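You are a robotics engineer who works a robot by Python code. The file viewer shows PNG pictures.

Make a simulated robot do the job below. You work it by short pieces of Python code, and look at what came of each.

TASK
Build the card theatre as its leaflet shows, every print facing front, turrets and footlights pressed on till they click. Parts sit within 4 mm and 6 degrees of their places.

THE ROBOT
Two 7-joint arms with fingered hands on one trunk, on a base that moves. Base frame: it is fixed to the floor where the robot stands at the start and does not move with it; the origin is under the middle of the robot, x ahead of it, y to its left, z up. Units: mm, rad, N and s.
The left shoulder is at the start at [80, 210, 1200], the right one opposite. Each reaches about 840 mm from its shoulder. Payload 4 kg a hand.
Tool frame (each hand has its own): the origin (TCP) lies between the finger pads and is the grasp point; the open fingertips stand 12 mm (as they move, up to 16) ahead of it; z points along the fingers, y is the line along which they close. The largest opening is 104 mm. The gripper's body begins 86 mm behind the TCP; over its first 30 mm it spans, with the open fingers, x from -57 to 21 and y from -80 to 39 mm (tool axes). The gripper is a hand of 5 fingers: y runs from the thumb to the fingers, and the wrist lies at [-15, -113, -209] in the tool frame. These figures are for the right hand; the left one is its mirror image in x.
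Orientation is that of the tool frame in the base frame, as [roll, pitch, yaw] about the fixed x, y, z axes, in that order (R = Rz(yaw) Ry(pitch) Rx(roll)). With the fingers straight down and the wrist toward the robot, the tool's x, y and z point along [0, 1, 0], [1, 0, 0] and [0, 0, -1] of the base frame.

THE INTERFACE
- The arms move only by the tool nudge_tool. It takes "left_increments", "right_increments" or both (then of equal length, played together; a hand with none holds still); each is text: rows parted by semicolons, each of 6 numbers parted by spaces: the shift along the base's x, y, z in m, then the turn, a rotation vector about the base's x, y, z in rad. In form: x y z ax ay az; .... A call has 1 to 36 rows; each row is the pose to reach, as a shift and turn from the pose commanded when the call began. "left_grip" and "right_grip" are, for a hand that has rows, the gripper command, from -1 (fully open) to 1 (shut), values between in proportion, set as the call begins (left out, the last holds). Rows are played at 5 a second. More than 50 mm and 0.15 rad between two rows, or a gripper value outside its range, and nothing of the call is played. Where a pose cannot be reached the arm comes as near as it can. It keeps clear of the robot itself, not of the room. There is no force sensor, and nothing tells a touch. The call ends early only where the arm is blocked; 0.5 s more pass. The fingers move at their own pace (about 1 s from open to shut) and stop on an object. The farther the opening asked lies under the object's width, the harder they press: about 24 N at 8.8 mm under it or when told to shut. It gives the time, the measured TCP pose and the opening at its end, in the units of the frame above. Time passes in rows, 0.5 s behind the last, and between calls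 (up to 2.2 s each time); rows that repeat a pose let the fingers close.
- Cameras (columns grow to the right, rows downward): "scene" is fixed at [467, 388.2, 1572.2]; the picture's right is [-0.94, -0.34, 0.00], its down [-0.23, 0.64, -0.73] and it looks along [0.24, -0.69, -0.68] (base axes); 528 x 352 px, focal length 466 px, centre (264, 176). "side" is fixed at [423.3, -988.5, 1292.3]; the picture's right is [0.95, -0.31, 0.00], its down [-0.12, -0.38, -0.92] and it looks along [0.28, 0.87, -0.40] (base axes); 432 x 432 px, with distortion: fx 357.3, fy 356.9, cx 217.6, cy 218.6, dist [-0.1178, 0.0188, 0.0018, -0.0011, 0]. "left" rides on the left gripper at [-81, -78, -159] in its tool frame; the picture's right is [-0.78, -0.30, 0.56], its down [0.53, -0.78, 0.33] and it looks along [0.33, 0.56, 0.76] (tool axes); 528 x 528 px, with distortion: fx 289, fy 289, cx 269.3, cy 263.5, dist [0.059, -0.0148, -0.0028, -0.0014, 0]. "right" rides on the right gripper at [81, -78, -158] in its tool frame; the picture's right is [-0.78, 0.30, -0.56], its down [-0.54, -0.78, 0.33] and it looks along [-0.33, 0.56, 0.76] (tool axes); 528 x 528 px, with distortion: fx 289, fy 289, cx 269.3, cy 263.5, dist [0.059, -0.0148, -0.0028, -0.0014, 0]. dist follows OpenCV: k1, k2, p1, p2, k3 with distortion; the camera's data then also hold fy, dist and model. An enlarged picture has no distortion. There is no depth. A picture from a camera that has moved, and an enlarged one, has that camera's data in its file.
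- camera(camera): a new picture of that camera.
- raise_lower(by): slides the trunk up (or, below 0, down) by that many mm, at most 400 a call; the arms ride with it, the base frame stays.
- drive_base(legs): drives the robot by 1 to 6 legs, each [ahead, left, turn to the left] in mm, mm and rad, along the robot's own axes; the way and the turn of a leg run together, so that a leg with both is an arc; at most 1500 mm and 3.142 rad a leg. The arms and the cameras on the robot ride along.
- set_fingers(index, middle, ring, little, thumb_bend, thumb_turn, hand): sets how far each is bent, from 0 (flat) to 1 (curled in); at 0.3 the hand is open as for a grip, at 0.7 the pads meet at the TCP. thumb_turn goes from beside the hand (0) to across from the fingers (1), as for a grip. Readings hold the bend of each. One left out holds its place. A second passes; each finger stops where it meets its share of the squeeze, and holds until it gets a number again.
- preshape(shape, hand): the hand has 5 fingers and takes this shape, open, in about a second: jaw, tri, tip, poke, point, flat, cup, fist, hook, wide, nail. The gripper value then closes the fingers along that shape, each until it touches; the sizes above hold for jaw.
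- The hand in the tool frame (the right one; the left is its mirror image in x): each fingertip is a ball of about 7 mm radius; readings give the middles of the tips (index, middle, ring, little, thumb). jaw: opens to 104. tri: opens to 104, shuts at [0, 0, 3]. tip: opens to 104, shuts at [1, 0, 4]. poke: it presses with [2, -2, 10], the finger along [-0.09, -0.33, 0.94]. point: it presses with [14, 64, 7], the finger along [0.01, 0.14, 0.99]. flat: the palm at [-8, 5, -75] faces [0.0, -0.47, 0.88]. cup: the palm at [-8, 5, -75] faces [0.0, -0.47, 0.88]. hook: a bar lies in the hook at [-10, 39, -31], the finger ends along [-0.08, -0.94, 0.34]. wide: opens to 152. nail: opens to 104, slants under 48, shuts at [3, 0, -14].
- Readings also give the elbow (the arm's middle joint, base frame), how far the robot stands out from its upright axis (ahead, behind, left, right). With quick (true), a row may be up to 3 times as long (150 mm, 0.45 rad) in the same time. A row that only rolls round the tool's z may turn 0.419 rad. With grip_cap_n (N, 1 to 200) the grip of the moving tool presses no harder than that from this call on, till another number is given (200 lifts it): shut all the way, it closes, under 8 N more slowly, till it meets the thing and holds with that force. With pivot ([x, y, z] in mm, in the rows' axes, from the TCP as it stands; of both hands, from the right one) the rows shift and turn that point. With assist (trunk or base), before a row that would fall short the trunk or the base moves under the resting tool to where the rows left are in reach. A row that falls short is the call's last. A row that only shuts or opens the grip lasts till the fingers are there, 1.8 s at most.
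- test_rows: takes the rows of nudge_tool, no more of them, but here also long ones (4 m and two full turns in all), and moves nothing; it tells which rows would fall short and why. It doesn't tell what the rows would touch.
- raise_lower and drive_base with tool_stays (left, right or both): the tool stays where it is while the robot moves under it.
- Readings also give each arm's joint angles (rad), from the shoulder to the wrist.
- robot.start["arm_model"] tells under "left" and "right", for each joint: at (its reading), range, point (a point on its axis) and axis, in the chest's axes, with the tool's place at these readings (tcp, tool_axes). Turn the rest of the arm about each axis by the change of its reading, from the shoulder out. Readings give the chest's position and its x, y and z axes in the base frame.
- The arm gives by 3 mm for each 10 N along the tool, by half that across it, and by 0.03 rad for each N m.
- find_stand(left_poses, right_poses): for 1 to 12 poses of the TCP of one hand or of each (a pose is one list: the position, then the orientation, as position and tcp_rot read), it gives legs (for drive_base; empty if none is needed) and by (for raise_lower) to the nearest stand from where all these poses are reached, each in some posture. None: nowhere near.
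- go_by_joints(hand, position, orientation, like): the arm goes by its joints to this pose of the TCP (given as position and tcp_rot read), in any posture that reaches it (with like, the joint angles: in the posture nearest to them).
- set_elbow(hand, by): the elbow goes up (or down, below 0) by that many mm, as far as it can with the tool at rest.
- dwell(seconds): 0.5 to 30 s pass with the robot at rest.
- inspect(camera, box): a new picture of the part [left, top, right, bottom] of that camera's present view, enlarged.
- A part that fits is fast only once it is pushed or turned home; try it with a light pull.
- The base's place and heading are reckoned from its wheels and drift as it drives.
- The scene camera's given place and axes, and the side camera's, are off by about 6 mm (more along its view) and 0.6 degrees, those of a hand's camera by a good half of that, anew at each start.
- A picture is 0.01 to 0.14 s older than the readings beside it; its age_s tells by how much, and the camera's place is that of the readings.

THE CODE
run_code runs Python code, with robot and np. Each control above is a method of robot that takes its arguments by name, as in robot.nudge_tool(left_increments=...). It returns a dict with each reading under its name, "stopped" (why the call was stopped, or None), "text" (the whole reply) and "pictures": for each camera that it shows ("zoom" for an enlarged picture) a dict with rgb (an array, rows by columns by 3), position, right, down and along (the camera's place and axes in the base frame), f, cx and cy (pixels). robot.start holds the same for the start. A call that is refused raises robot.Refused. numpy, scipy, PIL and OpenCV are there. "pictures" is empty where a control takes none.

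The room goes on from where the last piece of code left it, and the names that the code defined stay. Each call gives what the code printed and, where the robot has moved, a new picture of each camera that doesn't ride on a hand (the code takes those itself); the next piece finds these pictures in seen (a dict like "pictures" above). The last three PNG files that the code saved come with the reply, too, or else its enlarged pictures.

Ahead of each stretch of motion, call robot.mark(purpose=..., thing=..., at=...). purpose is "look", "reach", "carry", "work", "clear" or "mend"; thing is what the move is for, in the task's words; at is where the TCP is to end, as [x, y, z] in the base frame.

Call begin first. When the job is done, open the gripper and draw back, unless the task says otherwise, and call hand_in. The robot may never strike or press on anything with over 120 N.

Request:
begin()

```text
The code runs in /workdir/runs/start0.
clock: 0.0
left_position: [426.3, -34.0, 1109.1]
left_tcp_rot: [-3.139, 0.0, 1.571]
left_finger_gap: 103.7
left_shape: jaw
left_bend: [0.3, 0.3, 0.3, 0.3, 0.3, 0.97]
left_fingertips: [[-5.8, 58.1, 3.1], [11.3, 59.4, 4.0], [28.5, 59.6, 1.0], [43.0, 57.0, -19.1], [0.5, -58.0, 1.3]]
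left_joint angles: [-1.134, 1.098, 0.436, 1.787, -0.969, -2.012, 0.021]
left_elbow: [180.3, -31.4, 1047.2]
right_position: [359.5, -445.4, 1131.5]
right_tcp_rot: [-3.139, -0.002, 1.569]
right_finger_gap: 103.7
right_shape: jaw
right_bend: [0.3, 0.3, 0.3, 0.3, 0.3, 0.97]
right_fingertips: [[6.1, 59.2, 3.5], [-10.9, 58.5, 4.5], [-28.5, 58.9, 0.4], [-43.2, 57.2, -19.0], [-0.1, -58.9, 1.3]]
right_joint angles: [1.428, 1.197, -0.501, 1.85, 1.274, -2.012, 0.016]
right_elbow: [109.0, -479.4, 1072.4]
trunk travel left (down, up): [-575.0, 265.0]
robot x, y, heading: [4.3, -1.1, -0.0]
stands out: [503.0, 270.0, 295.0, 549.0]
chest position: [3.0, -2.1, 1198.4]
chest axes: [[1.0, 0.0, -0.0018], [0.0, 1.0, 0.002], [0.0018, -0.002, 1.0]]
at 0 s; pictures: scene, side
```

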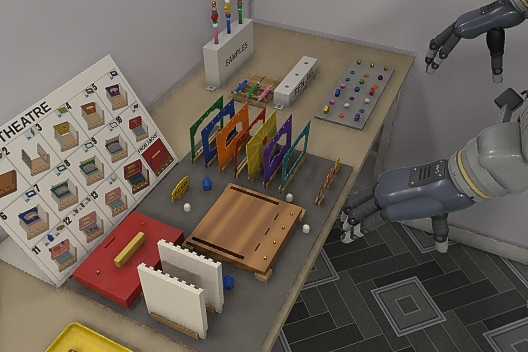

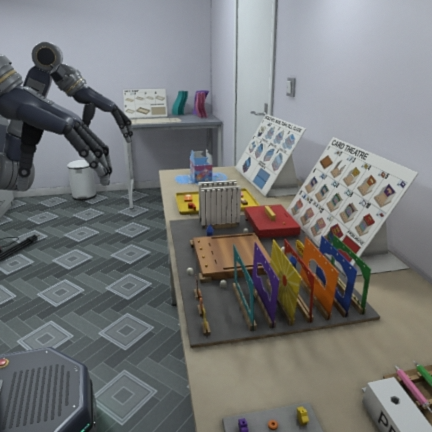

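```python
from PIL import Image
import cv2
def sv(p,name,s=1):
    im=Image.fromarray(p['rgb'] if isinstance(p,dict) else p)
    if s!=1: im=im.resize((int(im.width*s),int(im.height*s)),Image.LANCZOS)
    im.save(name)
r=robot.inspect(camera='scene',box=[0,50,185,290])
print(r['text'])
p=r['pictures']['zoom']; print({k:(v if k!='rgb' else v.shape) for k,v in p.items()})
sv(p,'a.png')
r=robot.inspect(camera='side',box=[285,130,425,270])
sv(r['pictures']['zoom'],'b.png')
print(robot.start.keys())
print(robot.start['arm_model'])
```

```text
1.47 times; it has an f, cx and cy of its own
{'position': array([ 467. ,  388.2, 1572.2]), 'right': array([-0.9422, -0.3352,  0.    ]), 'down': array([-0.2287,  0.6428, -0.7311]), 'along': array([ 0.245 , -0.6888, -0.6823]), 'f': 683.4, 'cx': 387.2, 'cy': 184.8, 'age_s': 0.069, 'rgb': (352, 528, 3)}
dict_keys(['stopped', 'text', 'clock', 'left_position', 'left_tcp_rot', 'left_finger_gap', 'left_shape', 'left_bend', 'left_fingertips', 'left_joint angles', 'left_elbow', 'right_position', 'right_tcp_rot', 'right_finger_gap', 'right_shape', 'right_bend', 'right_fingertips', 'right_joint angles', 'right_elbow', 'trunk travel left (down, up)', 'robot x, y, heading', 'stands out', 'chest position', 'chest axes', 'pictures', 'arm_model'])
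{'left': {'at': [-1.13394, 1.09711, 0.43616, 1.78739, -0.96918, -2.01271, 0.02094], 'range': [[-1.8675, 1.8675], [-1.15192, 2.16421], [-2.56563, 2.56563], [0.03491, 2.56563], [-2.86234, 2.86234], [-2.00713, 2.00713], [-3.00197, 3.00197]], 'point': [[77.7, 212.5, 69.8], [77.9, 212.4, -0.2], [111.8, 139.7, -41.0], [179.9, -25.9, -152.5], [214.6, -10.8, -62.0], [308.9, -14.1, 118.9], [351.1, -14.3, 63.1]], 'axis': [[-0.0018, 0.002, 1.0], [-0.9061, -0.4232, -0.0008], [-0.3774, 0.8072, 0.4539], [-0.7403, -0.5574, 0.3758], [-0.4622, 0.0162, -0.8866], [-0.0167, -0.9998, -0.0096], [-0.6038, 0.0024, 0.7971]], 'slides': [False, False, False, False, False, False, False], 'tcp': [422.8, -29.8, -90.0], 'tool_axes': [[0.0, 1.0, -0.003], [1.0, 0.0, 0.0025], [0.0025, -0.003, -1.0]]}, 'right': {'at': [1.42698, 1.19817, -0.50039, 1.84935, 1.27409, -2.01271, 0.01623], 'range': [[-1.8675, 1.8675], [-1.15192, 2.16421], [-2.56563, 2.56563], [0.03491, 2.56563], [-2.86234, 2.86234], [-2.00713, 2.00713], [-3.00197, 3.00197]], 'point': [[77.7, -207.5, 70.7], [77.9, -207.6, 0.7], [89.9, -290.6, -31.9], [107.7, -479.4, -124.3], [146.6, -458.7, -36.8], [240.9, -455.1, 144.1], [283.2, -455.3, 88.3]], 'axis': [[0.0018, -0.002, -1.0], [-0.9897, -0.1433, -0.0015], [0.1341, -0.9225, -0.3621], [-0.8441, -0.2977, 0.446], [0.4623, 0.0174, 0.8866], [0.013, -0.9998, 0.0128], [0.6038, -0.0024, -0.7971]], 'slides': [False, False, False, False, False, False, False], 'tcp': [354.9, -440.8, -64.9], 'tool_axes': [[-0.0001, 1.0, -0.003], [1.0, 0.0001, 0.0025], [0.0025, -0.003, -1.0]]}}
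at 0 s; pictures: a.png, b.png
```

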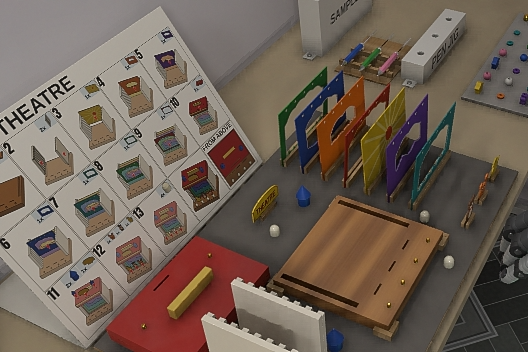

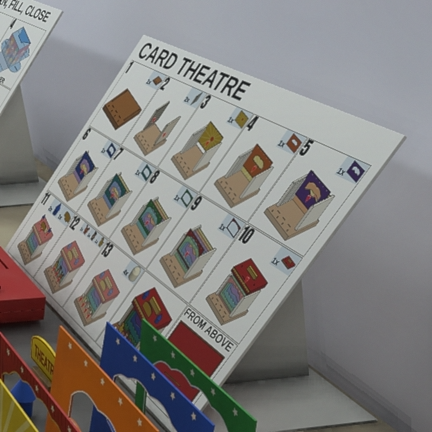

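```python
def zoom(cam,box):
    return robot.inspect(camera=cam,box=[int(b) for b in box])['pictures']['zoom']
sv(zoom('scene',[0,110,88,168]),'a.png',2)
sv(zoom('scene',[60,70,148,128]),'b.png',2)
sv(zoom('scene',[0,160,88,218]),'c.png',2)
```

```text
at 0 s; pictures: a.png, b.png, c.png
```

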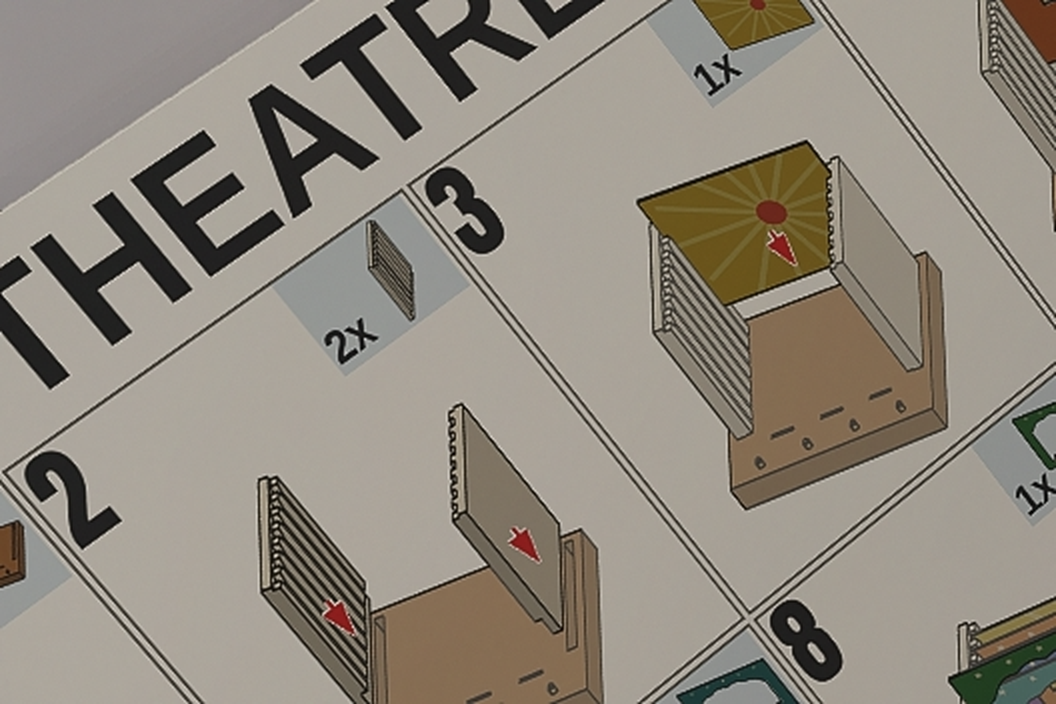

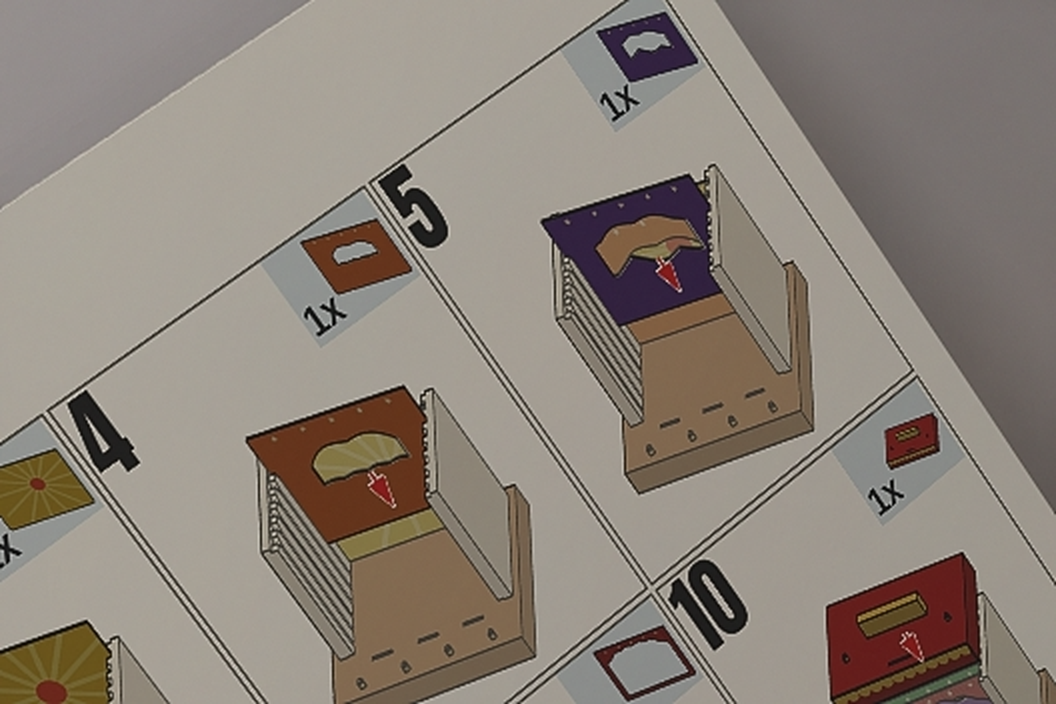

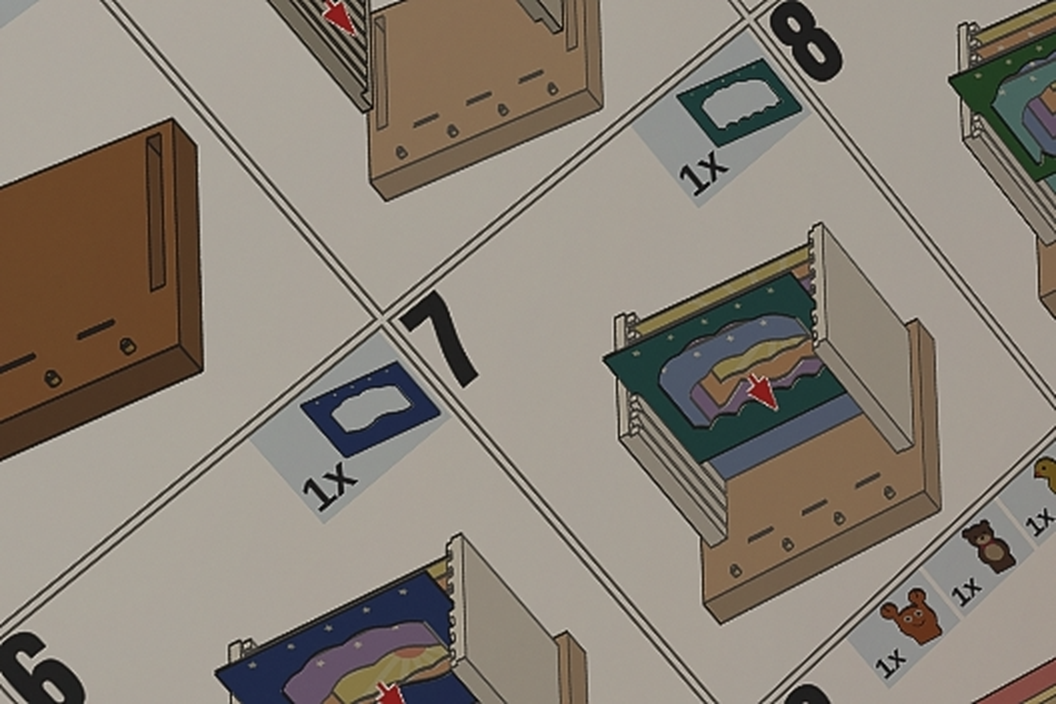

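```python
sv(zoom('scene',[70,120,158,178]),'a.png',2)
sv(zoom('scene',[90,135,178,193]),'b.png',2)
sv(zoom('scene',[50,175,138,233]),'c.png',2)
```

```text
at 0 s; pictures: a.png, b.png, c.png
```

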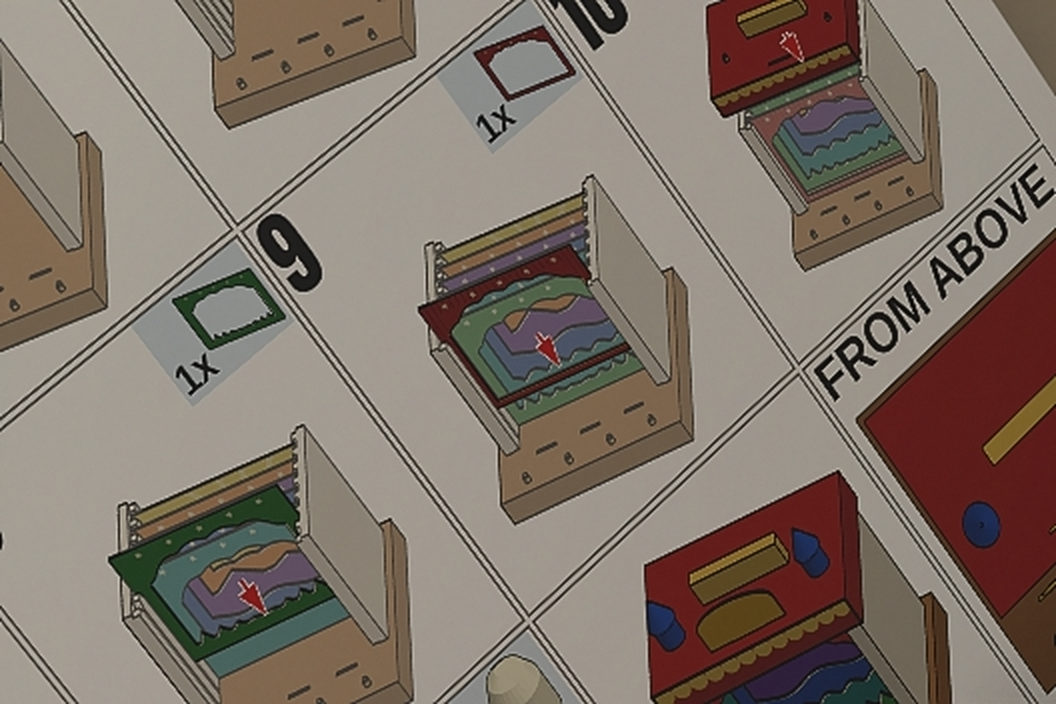

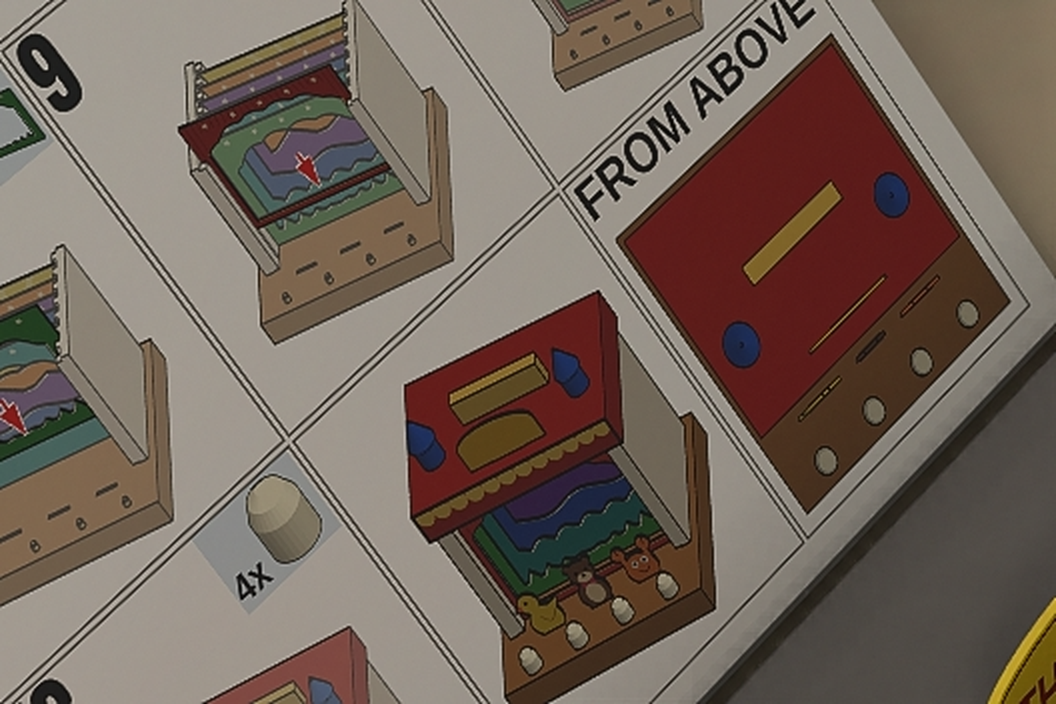

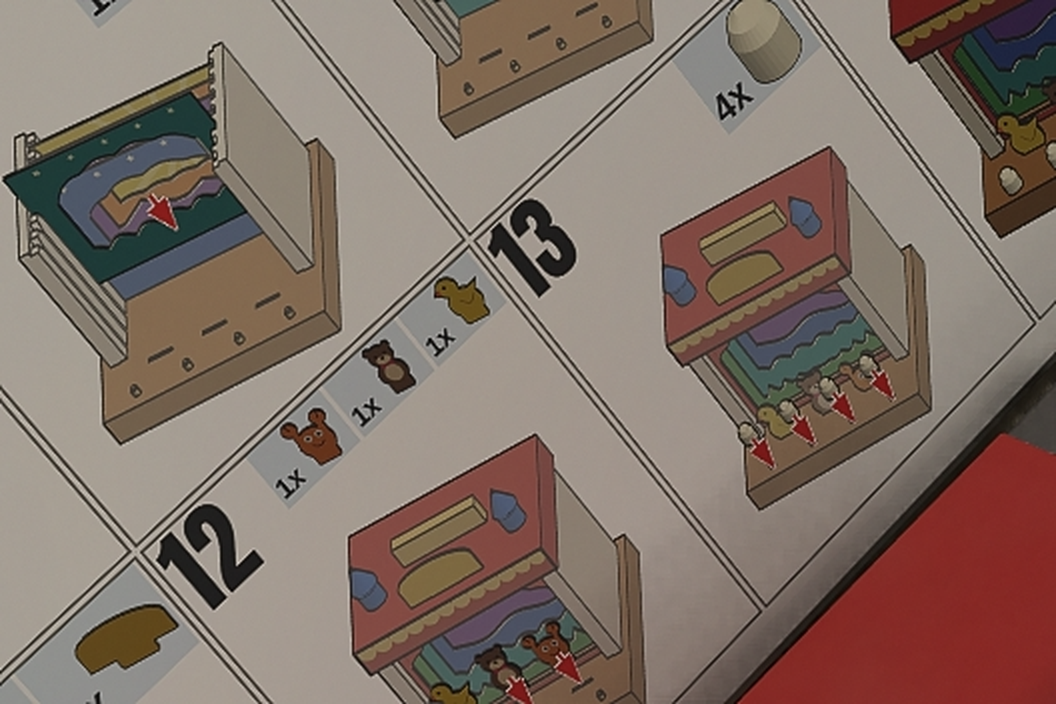

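```python
sv(zoom('scene',[10,212,98,270]),'a.png',2)
sv(zoom('scene',[100,135,188,193]),'b.png',2)
sv(zoom('side',[280,190,352,262]),'c.png',2)
```

```text
at 0 s; pictures: a.png, b.png, c.png
```

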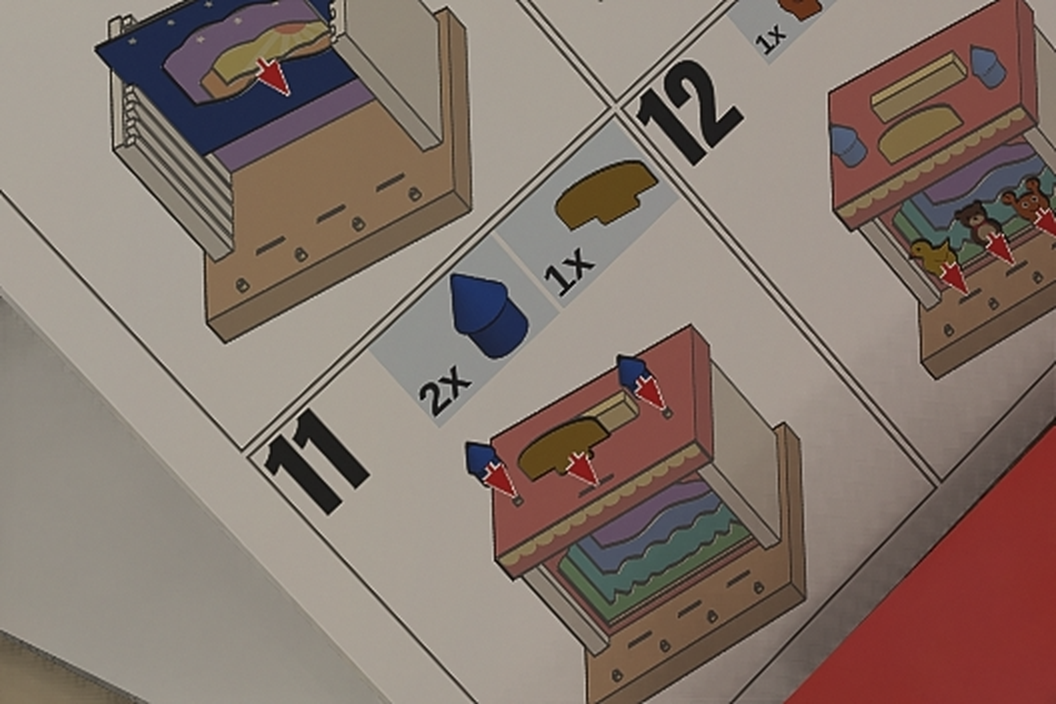

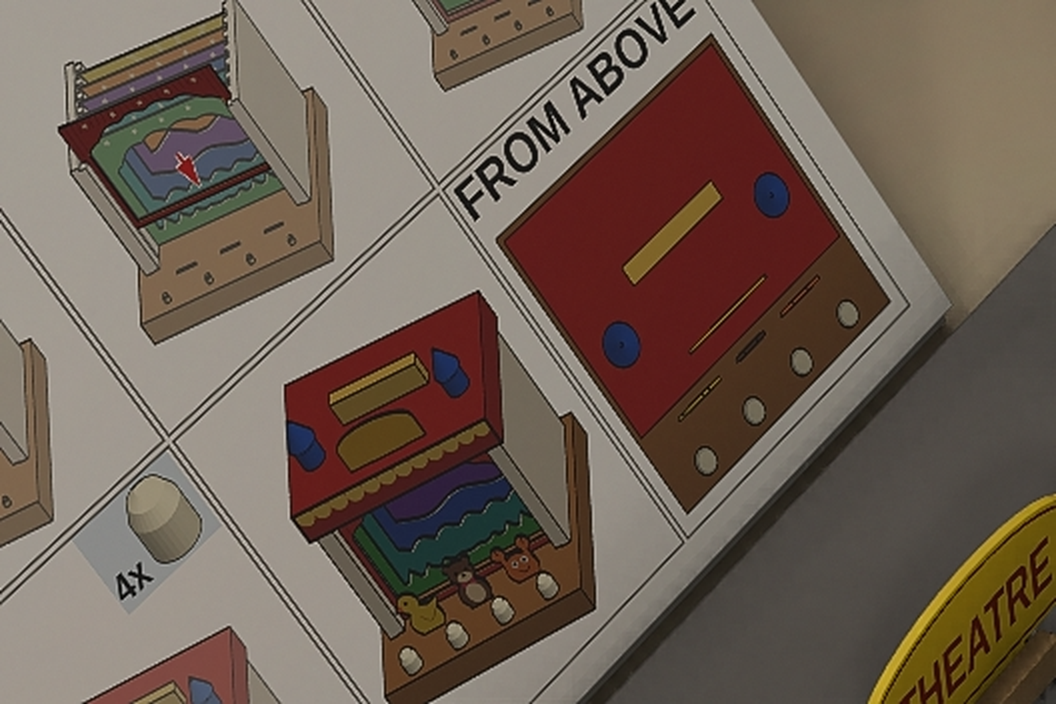

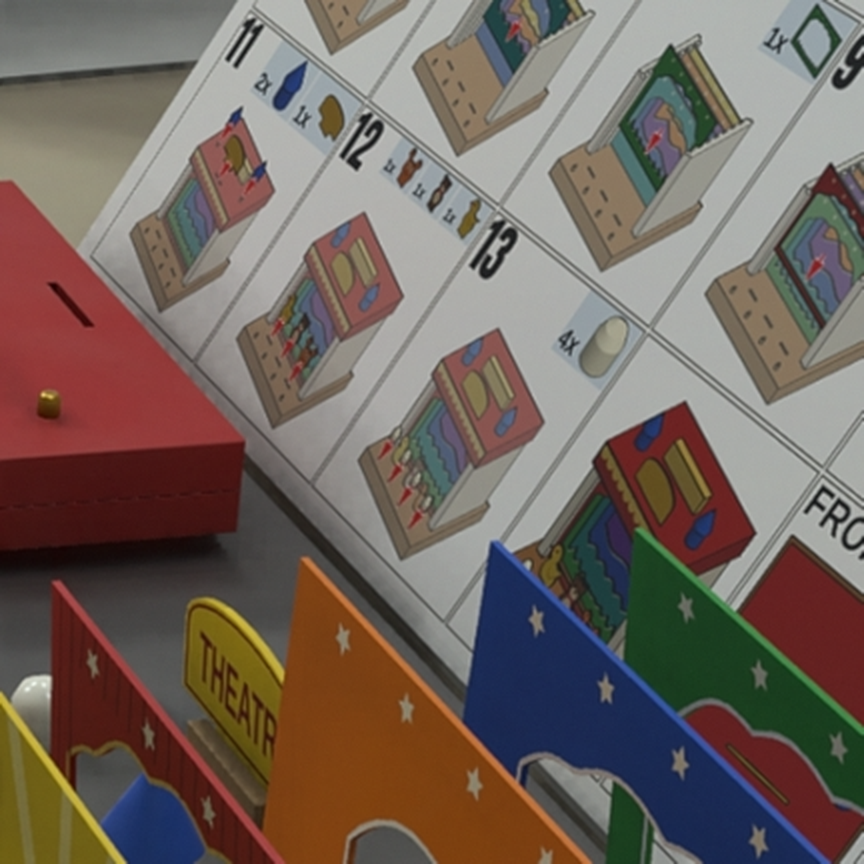

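```python
sv(zoom('scene',[60,195,260,345]),'a.png',2.4)
sv(zoom('scene',[160,165,350,295]),'b.png',2.4)
sv(zoom('scene',[170,85,350,215]),'c.png',2.4)
```

```text
at 0 s; pictures: a.png, b.png, c.png
```

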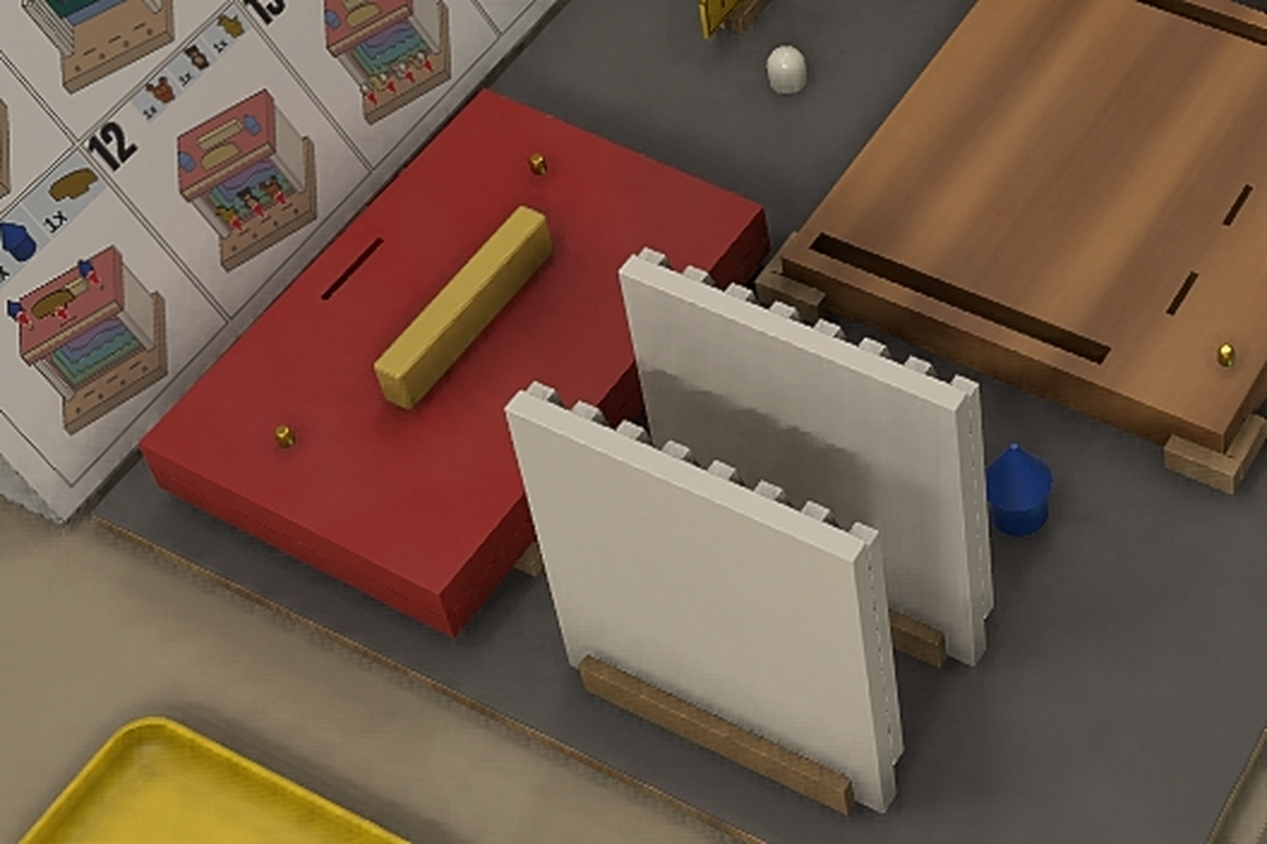

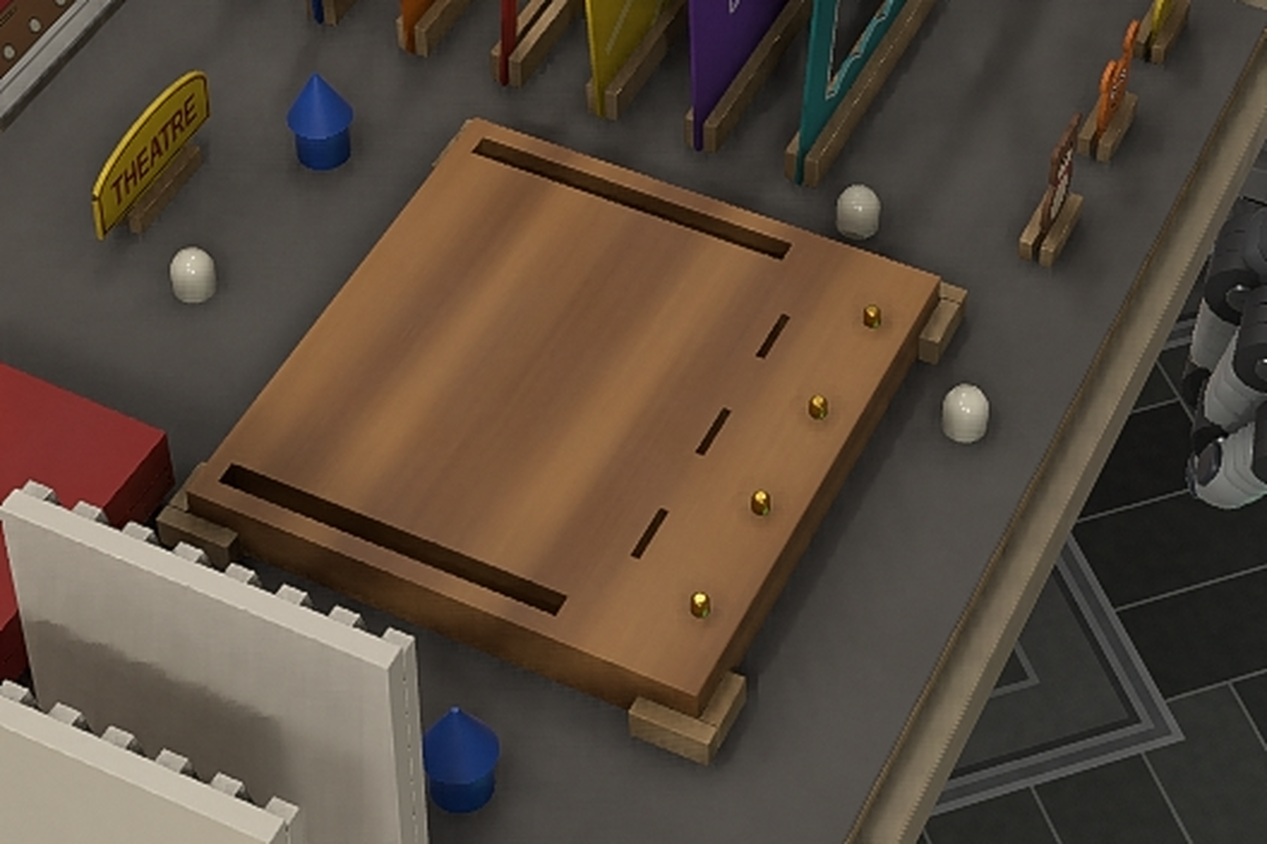

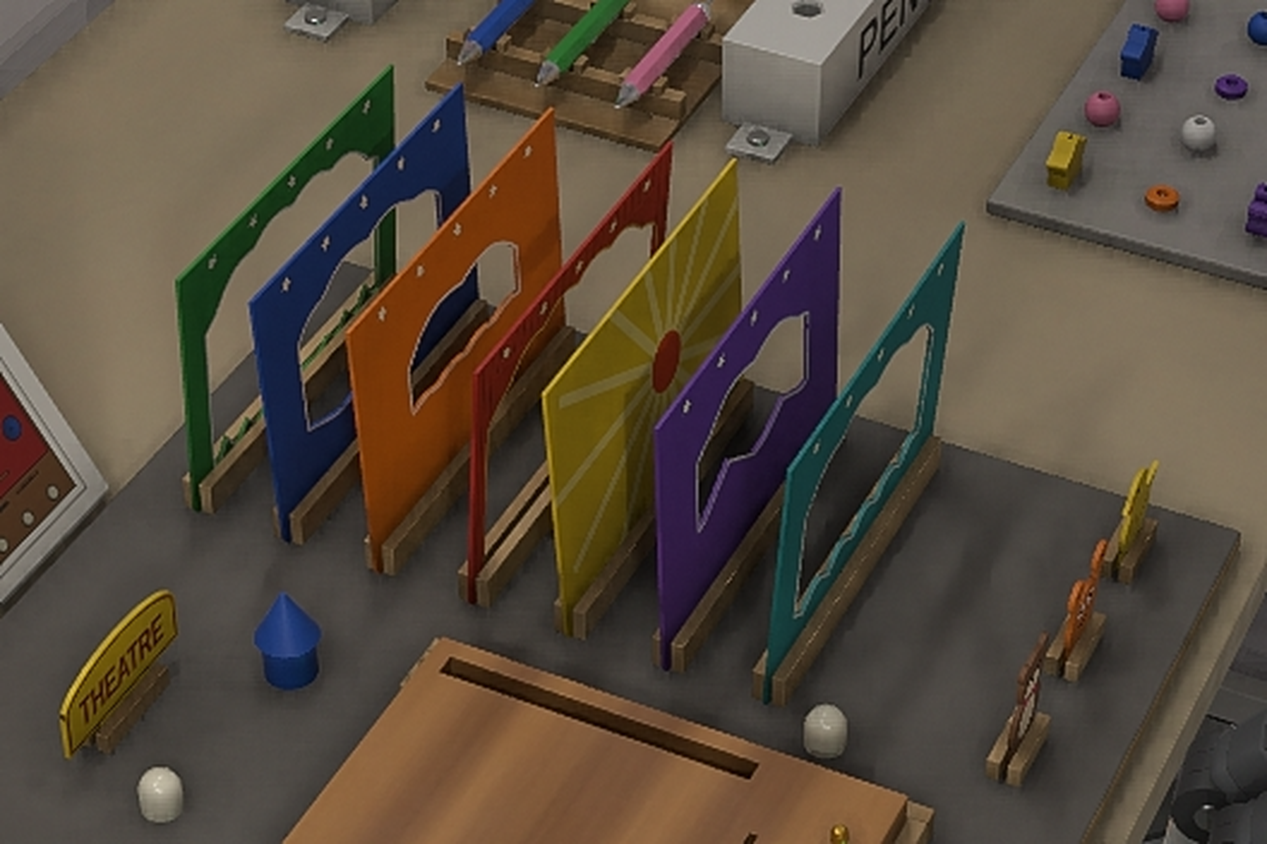

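```python
sv(zoom('side',[170,165,310,305]),'a.png',2.6)
sv(zoom('side',[180,225,300,345]),'b.png',2.6)
sv(zoom('side',[265,220,385,340]),'c.png',2.6)
```

```text
at 0 s; pictures: a.png, b.png, c.png
```

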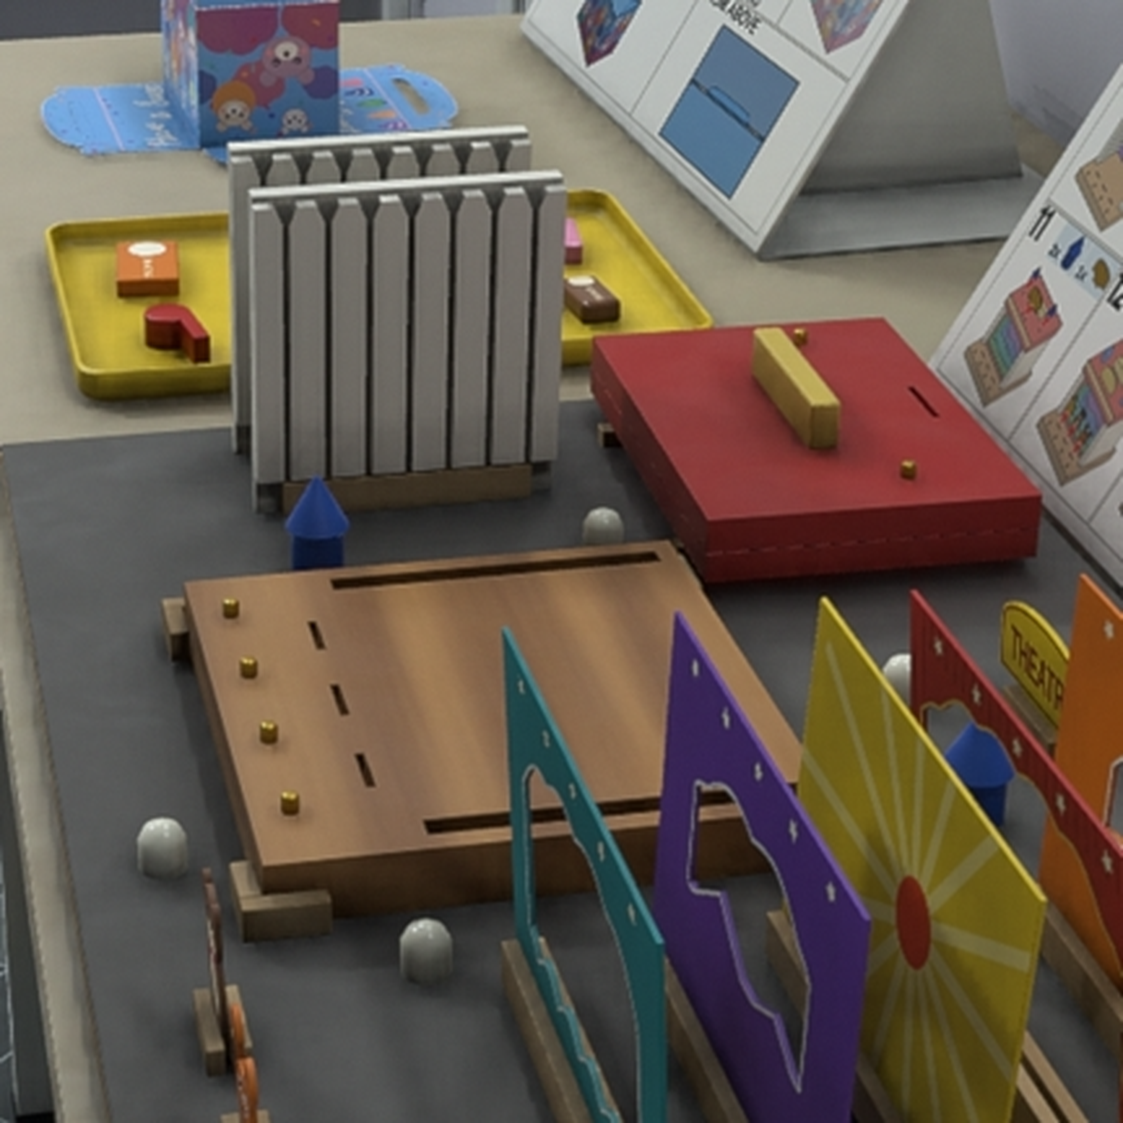

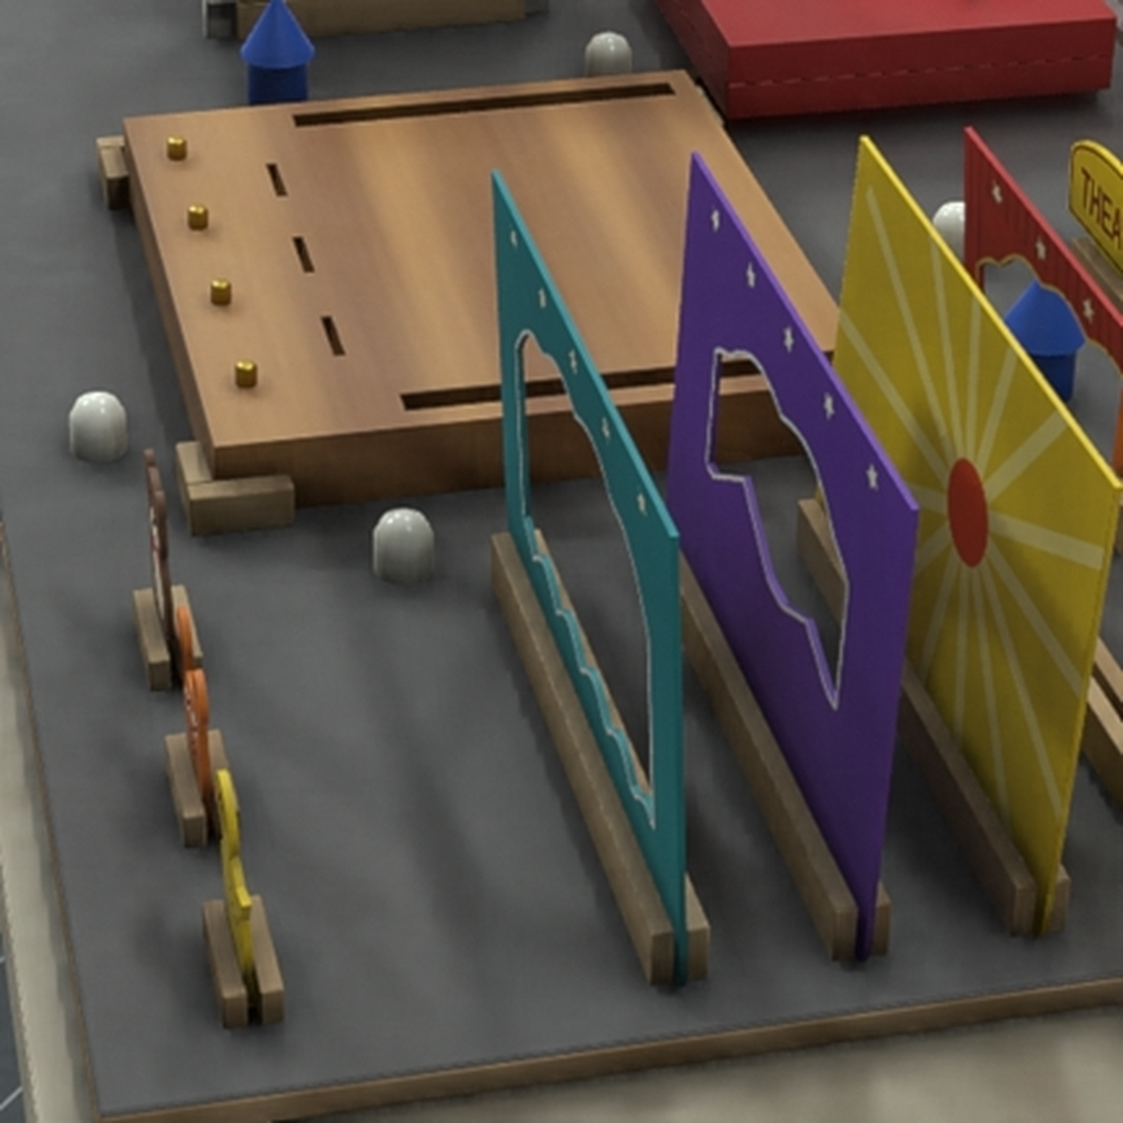

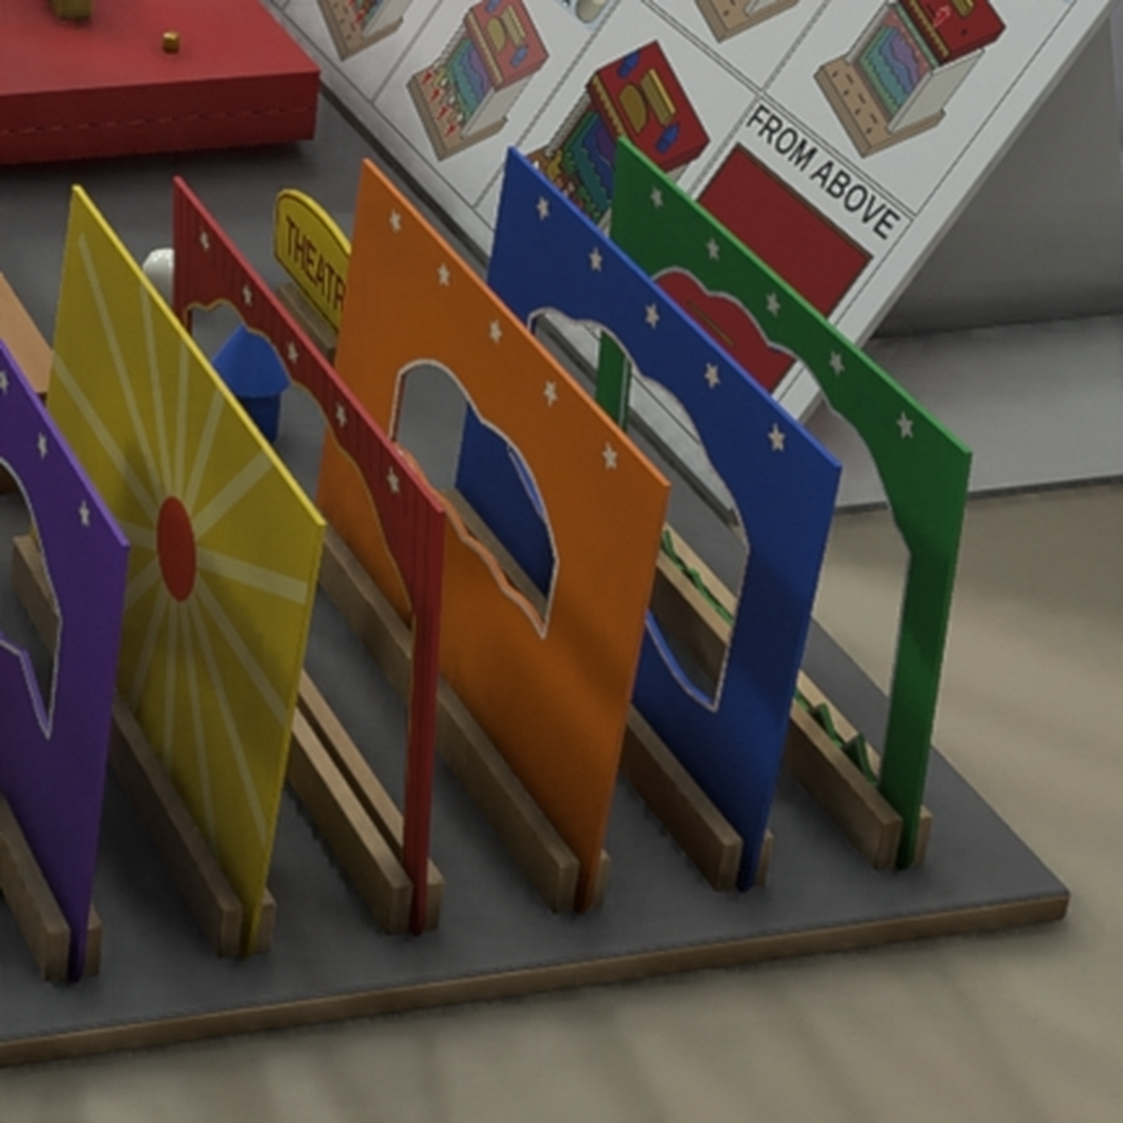

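```python
L0=robot.camera(camera='left')['pictures']['left']
R0=robot.camera(camera='right')['pictures']['right']
for p in (L0,R0): print({k:(v if k!='rgb' else v.shape) for k,v in p.items()})
sv(L0,'a.png',2); sv(R0,'b.png',2)
for k,p in robot.start['pictures'].items(): print(k,{k:(v if k!='rgb' else v.shape) for k,v in p.items()})
```

```text
{'position': array([ 350.1, -115. , 1266.1]), 'right': array([-0.2967, -0.7752, -0.5578]), 'down': array([-0.7765,  0.5358, -0.3316]), 'along': array([ 0.5559,  0.3348, -0.7609]), 'f': 289.0, 'cx': 269.3, 'cy': 263.5, 'fy': 289.0, 'dist': array([ 0.059 , -0.0148, -0.0028, -0.0014,  0.    ]), 'model': 'radial', 'age_s': 0.034, 'rgb': (528, 528, 3)}
{'position': array([ 281.1, -364.1, 1290.6]), 'right': array([ 0.2973, -0.7758,  0.5565]), 'down': array([-0.777 , -0.5354, -0.3312]), 'along': array([ 0.5549, -0.3339, -0.762 ]), 'f': 289.0, 'cx': 269.3, 'cy': 263.5, 'fy': 289.0, 'dist': array([ 0.059 , -0.0148, -0.0028, -0.0014,  0.    ]), 'model': 'radial', 'age_s': 0.035, 'rgb': (528, 528, 3)}
scene {'position': array([ 467. ,  388.2, 1572.2]), 'right': array([-0.9422, -0.3352,  0.    ]), 'down': array([-0.2287,  0.6428, -0.7311]), 'along': array([ 0.245 , -0.6888, -0.6823]), 'f': 466.0, 'cx': 264.0, 'cy': 176.0, 'age_s': 0.069, 'rgb': (352, 528, 3)}
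right {'position': array([ 281.1, -364.1, 1290.6]), 'right': array([ 0.2973, -0.7758,  0.5565]), 'down': array([-0.777 , -0.5354, -0.3312]), 'along': array([ 0.5549, -0.3339, -0.762 ]), 'f': 289.0, 'cx': 269.3, 'cy': 263.5, 'fy': 289.0, 'dist': array([ 0.059 , -0.0148, -0.0028, -0.0014,  0.    ]), 'model': 'radial', 'age_s': 0.035, 'rgb': (528, 528, 3)}
left {'position': array([ 350.1, -115. , 1266.1]), 'right': array([-0.2967, -0.7752, -0.5578]), 'down': array([-0.7765,  0.5358, -0.3316]), 'along': array([ 0.5559,  0.3348, -0.7609]), 'f': 289.0, 'cx': 269.3, 'cy': 263.5, 'fy': 289.0, 'dist': array([ 0.059 , -0.0148, -0.0028, -0.0014,  0.    ]), 'model': 'radial', 'age_s': 0.034, 'rgb': (528, 528, 3)}
side {'position': array([ 423.3, -988.5, 1292.3]), 'right': array([ 0.9507, -0.3101,  0.    ]), 'down': array([-0.1245, -0.3816, -0.9159]), 'along': array([ 0.284 ,  0.8708, -0.4014]), 'f': 357.3, 'cx': 217.6, 'cy': 218.6, 'fy': 356.9, 'dist': array([-0.1178,  0.0188,  0.0018, -0.0011,  0.    ]), 'model': 'radial', 'age_s': 0.062, 'rgb': (432, 432, 3)}
at 0 s; pictures: a.png, b.png
```

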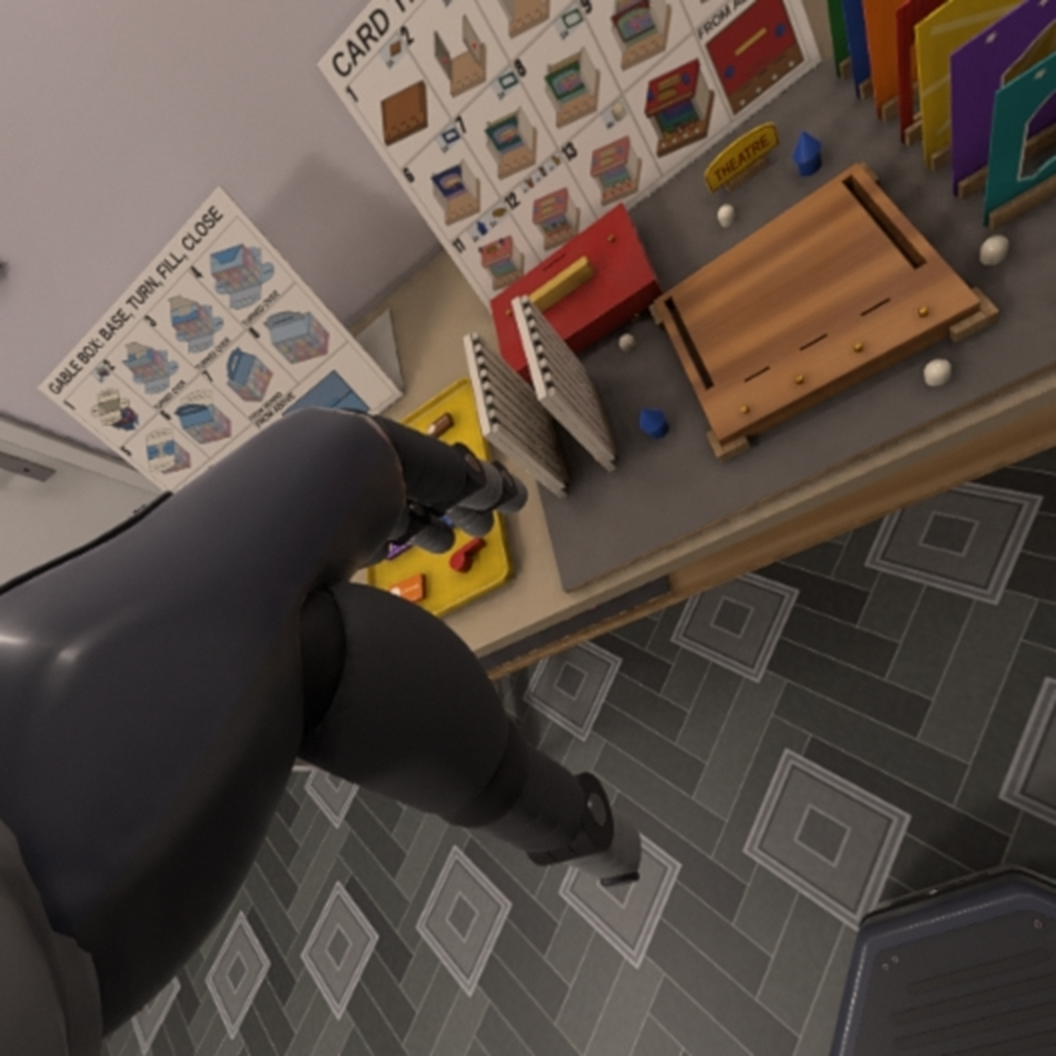

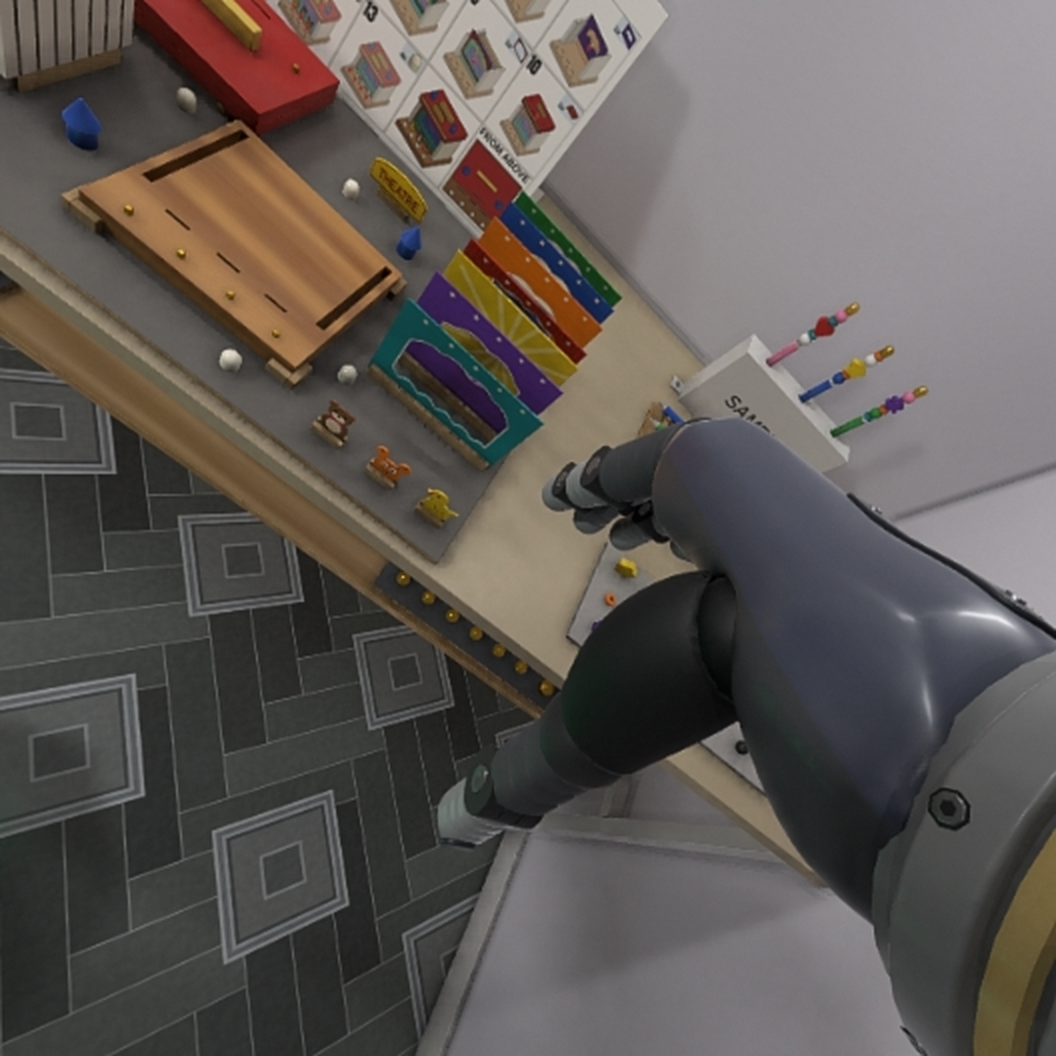

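```python
from PIL import ImageDraw
from scipy.spatial.transform import Rotation as Rot
from scipy.optimize import least_squares
np.set_printoptions(precision=3,suppress=True,linewidth=160)
ST=dict(robot.start)
V={}
def toolT(st,h):
    return np.array(st[h+'_position'],float), Rot.from_euler('xyz',st[h+'_tcp_rot']).as_matrix()
def view(name,cam,box=None,s=2,fn=None):
    if box is None: r=robot.camera(camera=cam); p=r['pictures'][cam]
    else: r=robot.inspect(camera=cam,box=[int(round(b)) for b in box]); p=r['pictures']['zoom']
    p=dict(p); p['cam']=cam; p['s']=s; p['box']=box
    V[name]=p
    if fn: sv(p,fn,s)
    return p
view('L0a','left',[310,60,510,260],2,'a.png')
view('R0a','right',[20,30,220,230],2,'b.png')
view('R0b','right',[140,85,320,285],2,'c.png')
r=robot.inspect(camera='left',box=[310,60,510,260]); print(r.keys()); print({k:(v if k!='rgb' else v.shape) for k,v in r['pictures']['zoom'].items()})
```

```text
dict_keys(['stopped', 'text', '2.71 times; it has an f, cx and cy of its own', 'pictures'])
{'position': array([ 350.1, -115. , 1266.1]), 'right': array([-0.297, -0.775, -0.558]), 'down': array([-0.776,  0.536, -0.332]), 'along': array([ 0.556,  0.335, -0.761]), 'f': 784.0, 'cx': -107.3, 'cy': 535.6, 'age_s': 0.034, 'rgb': (528, 528, 3)}
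at 0 s; pictures: a.png, b.png, c.png
```

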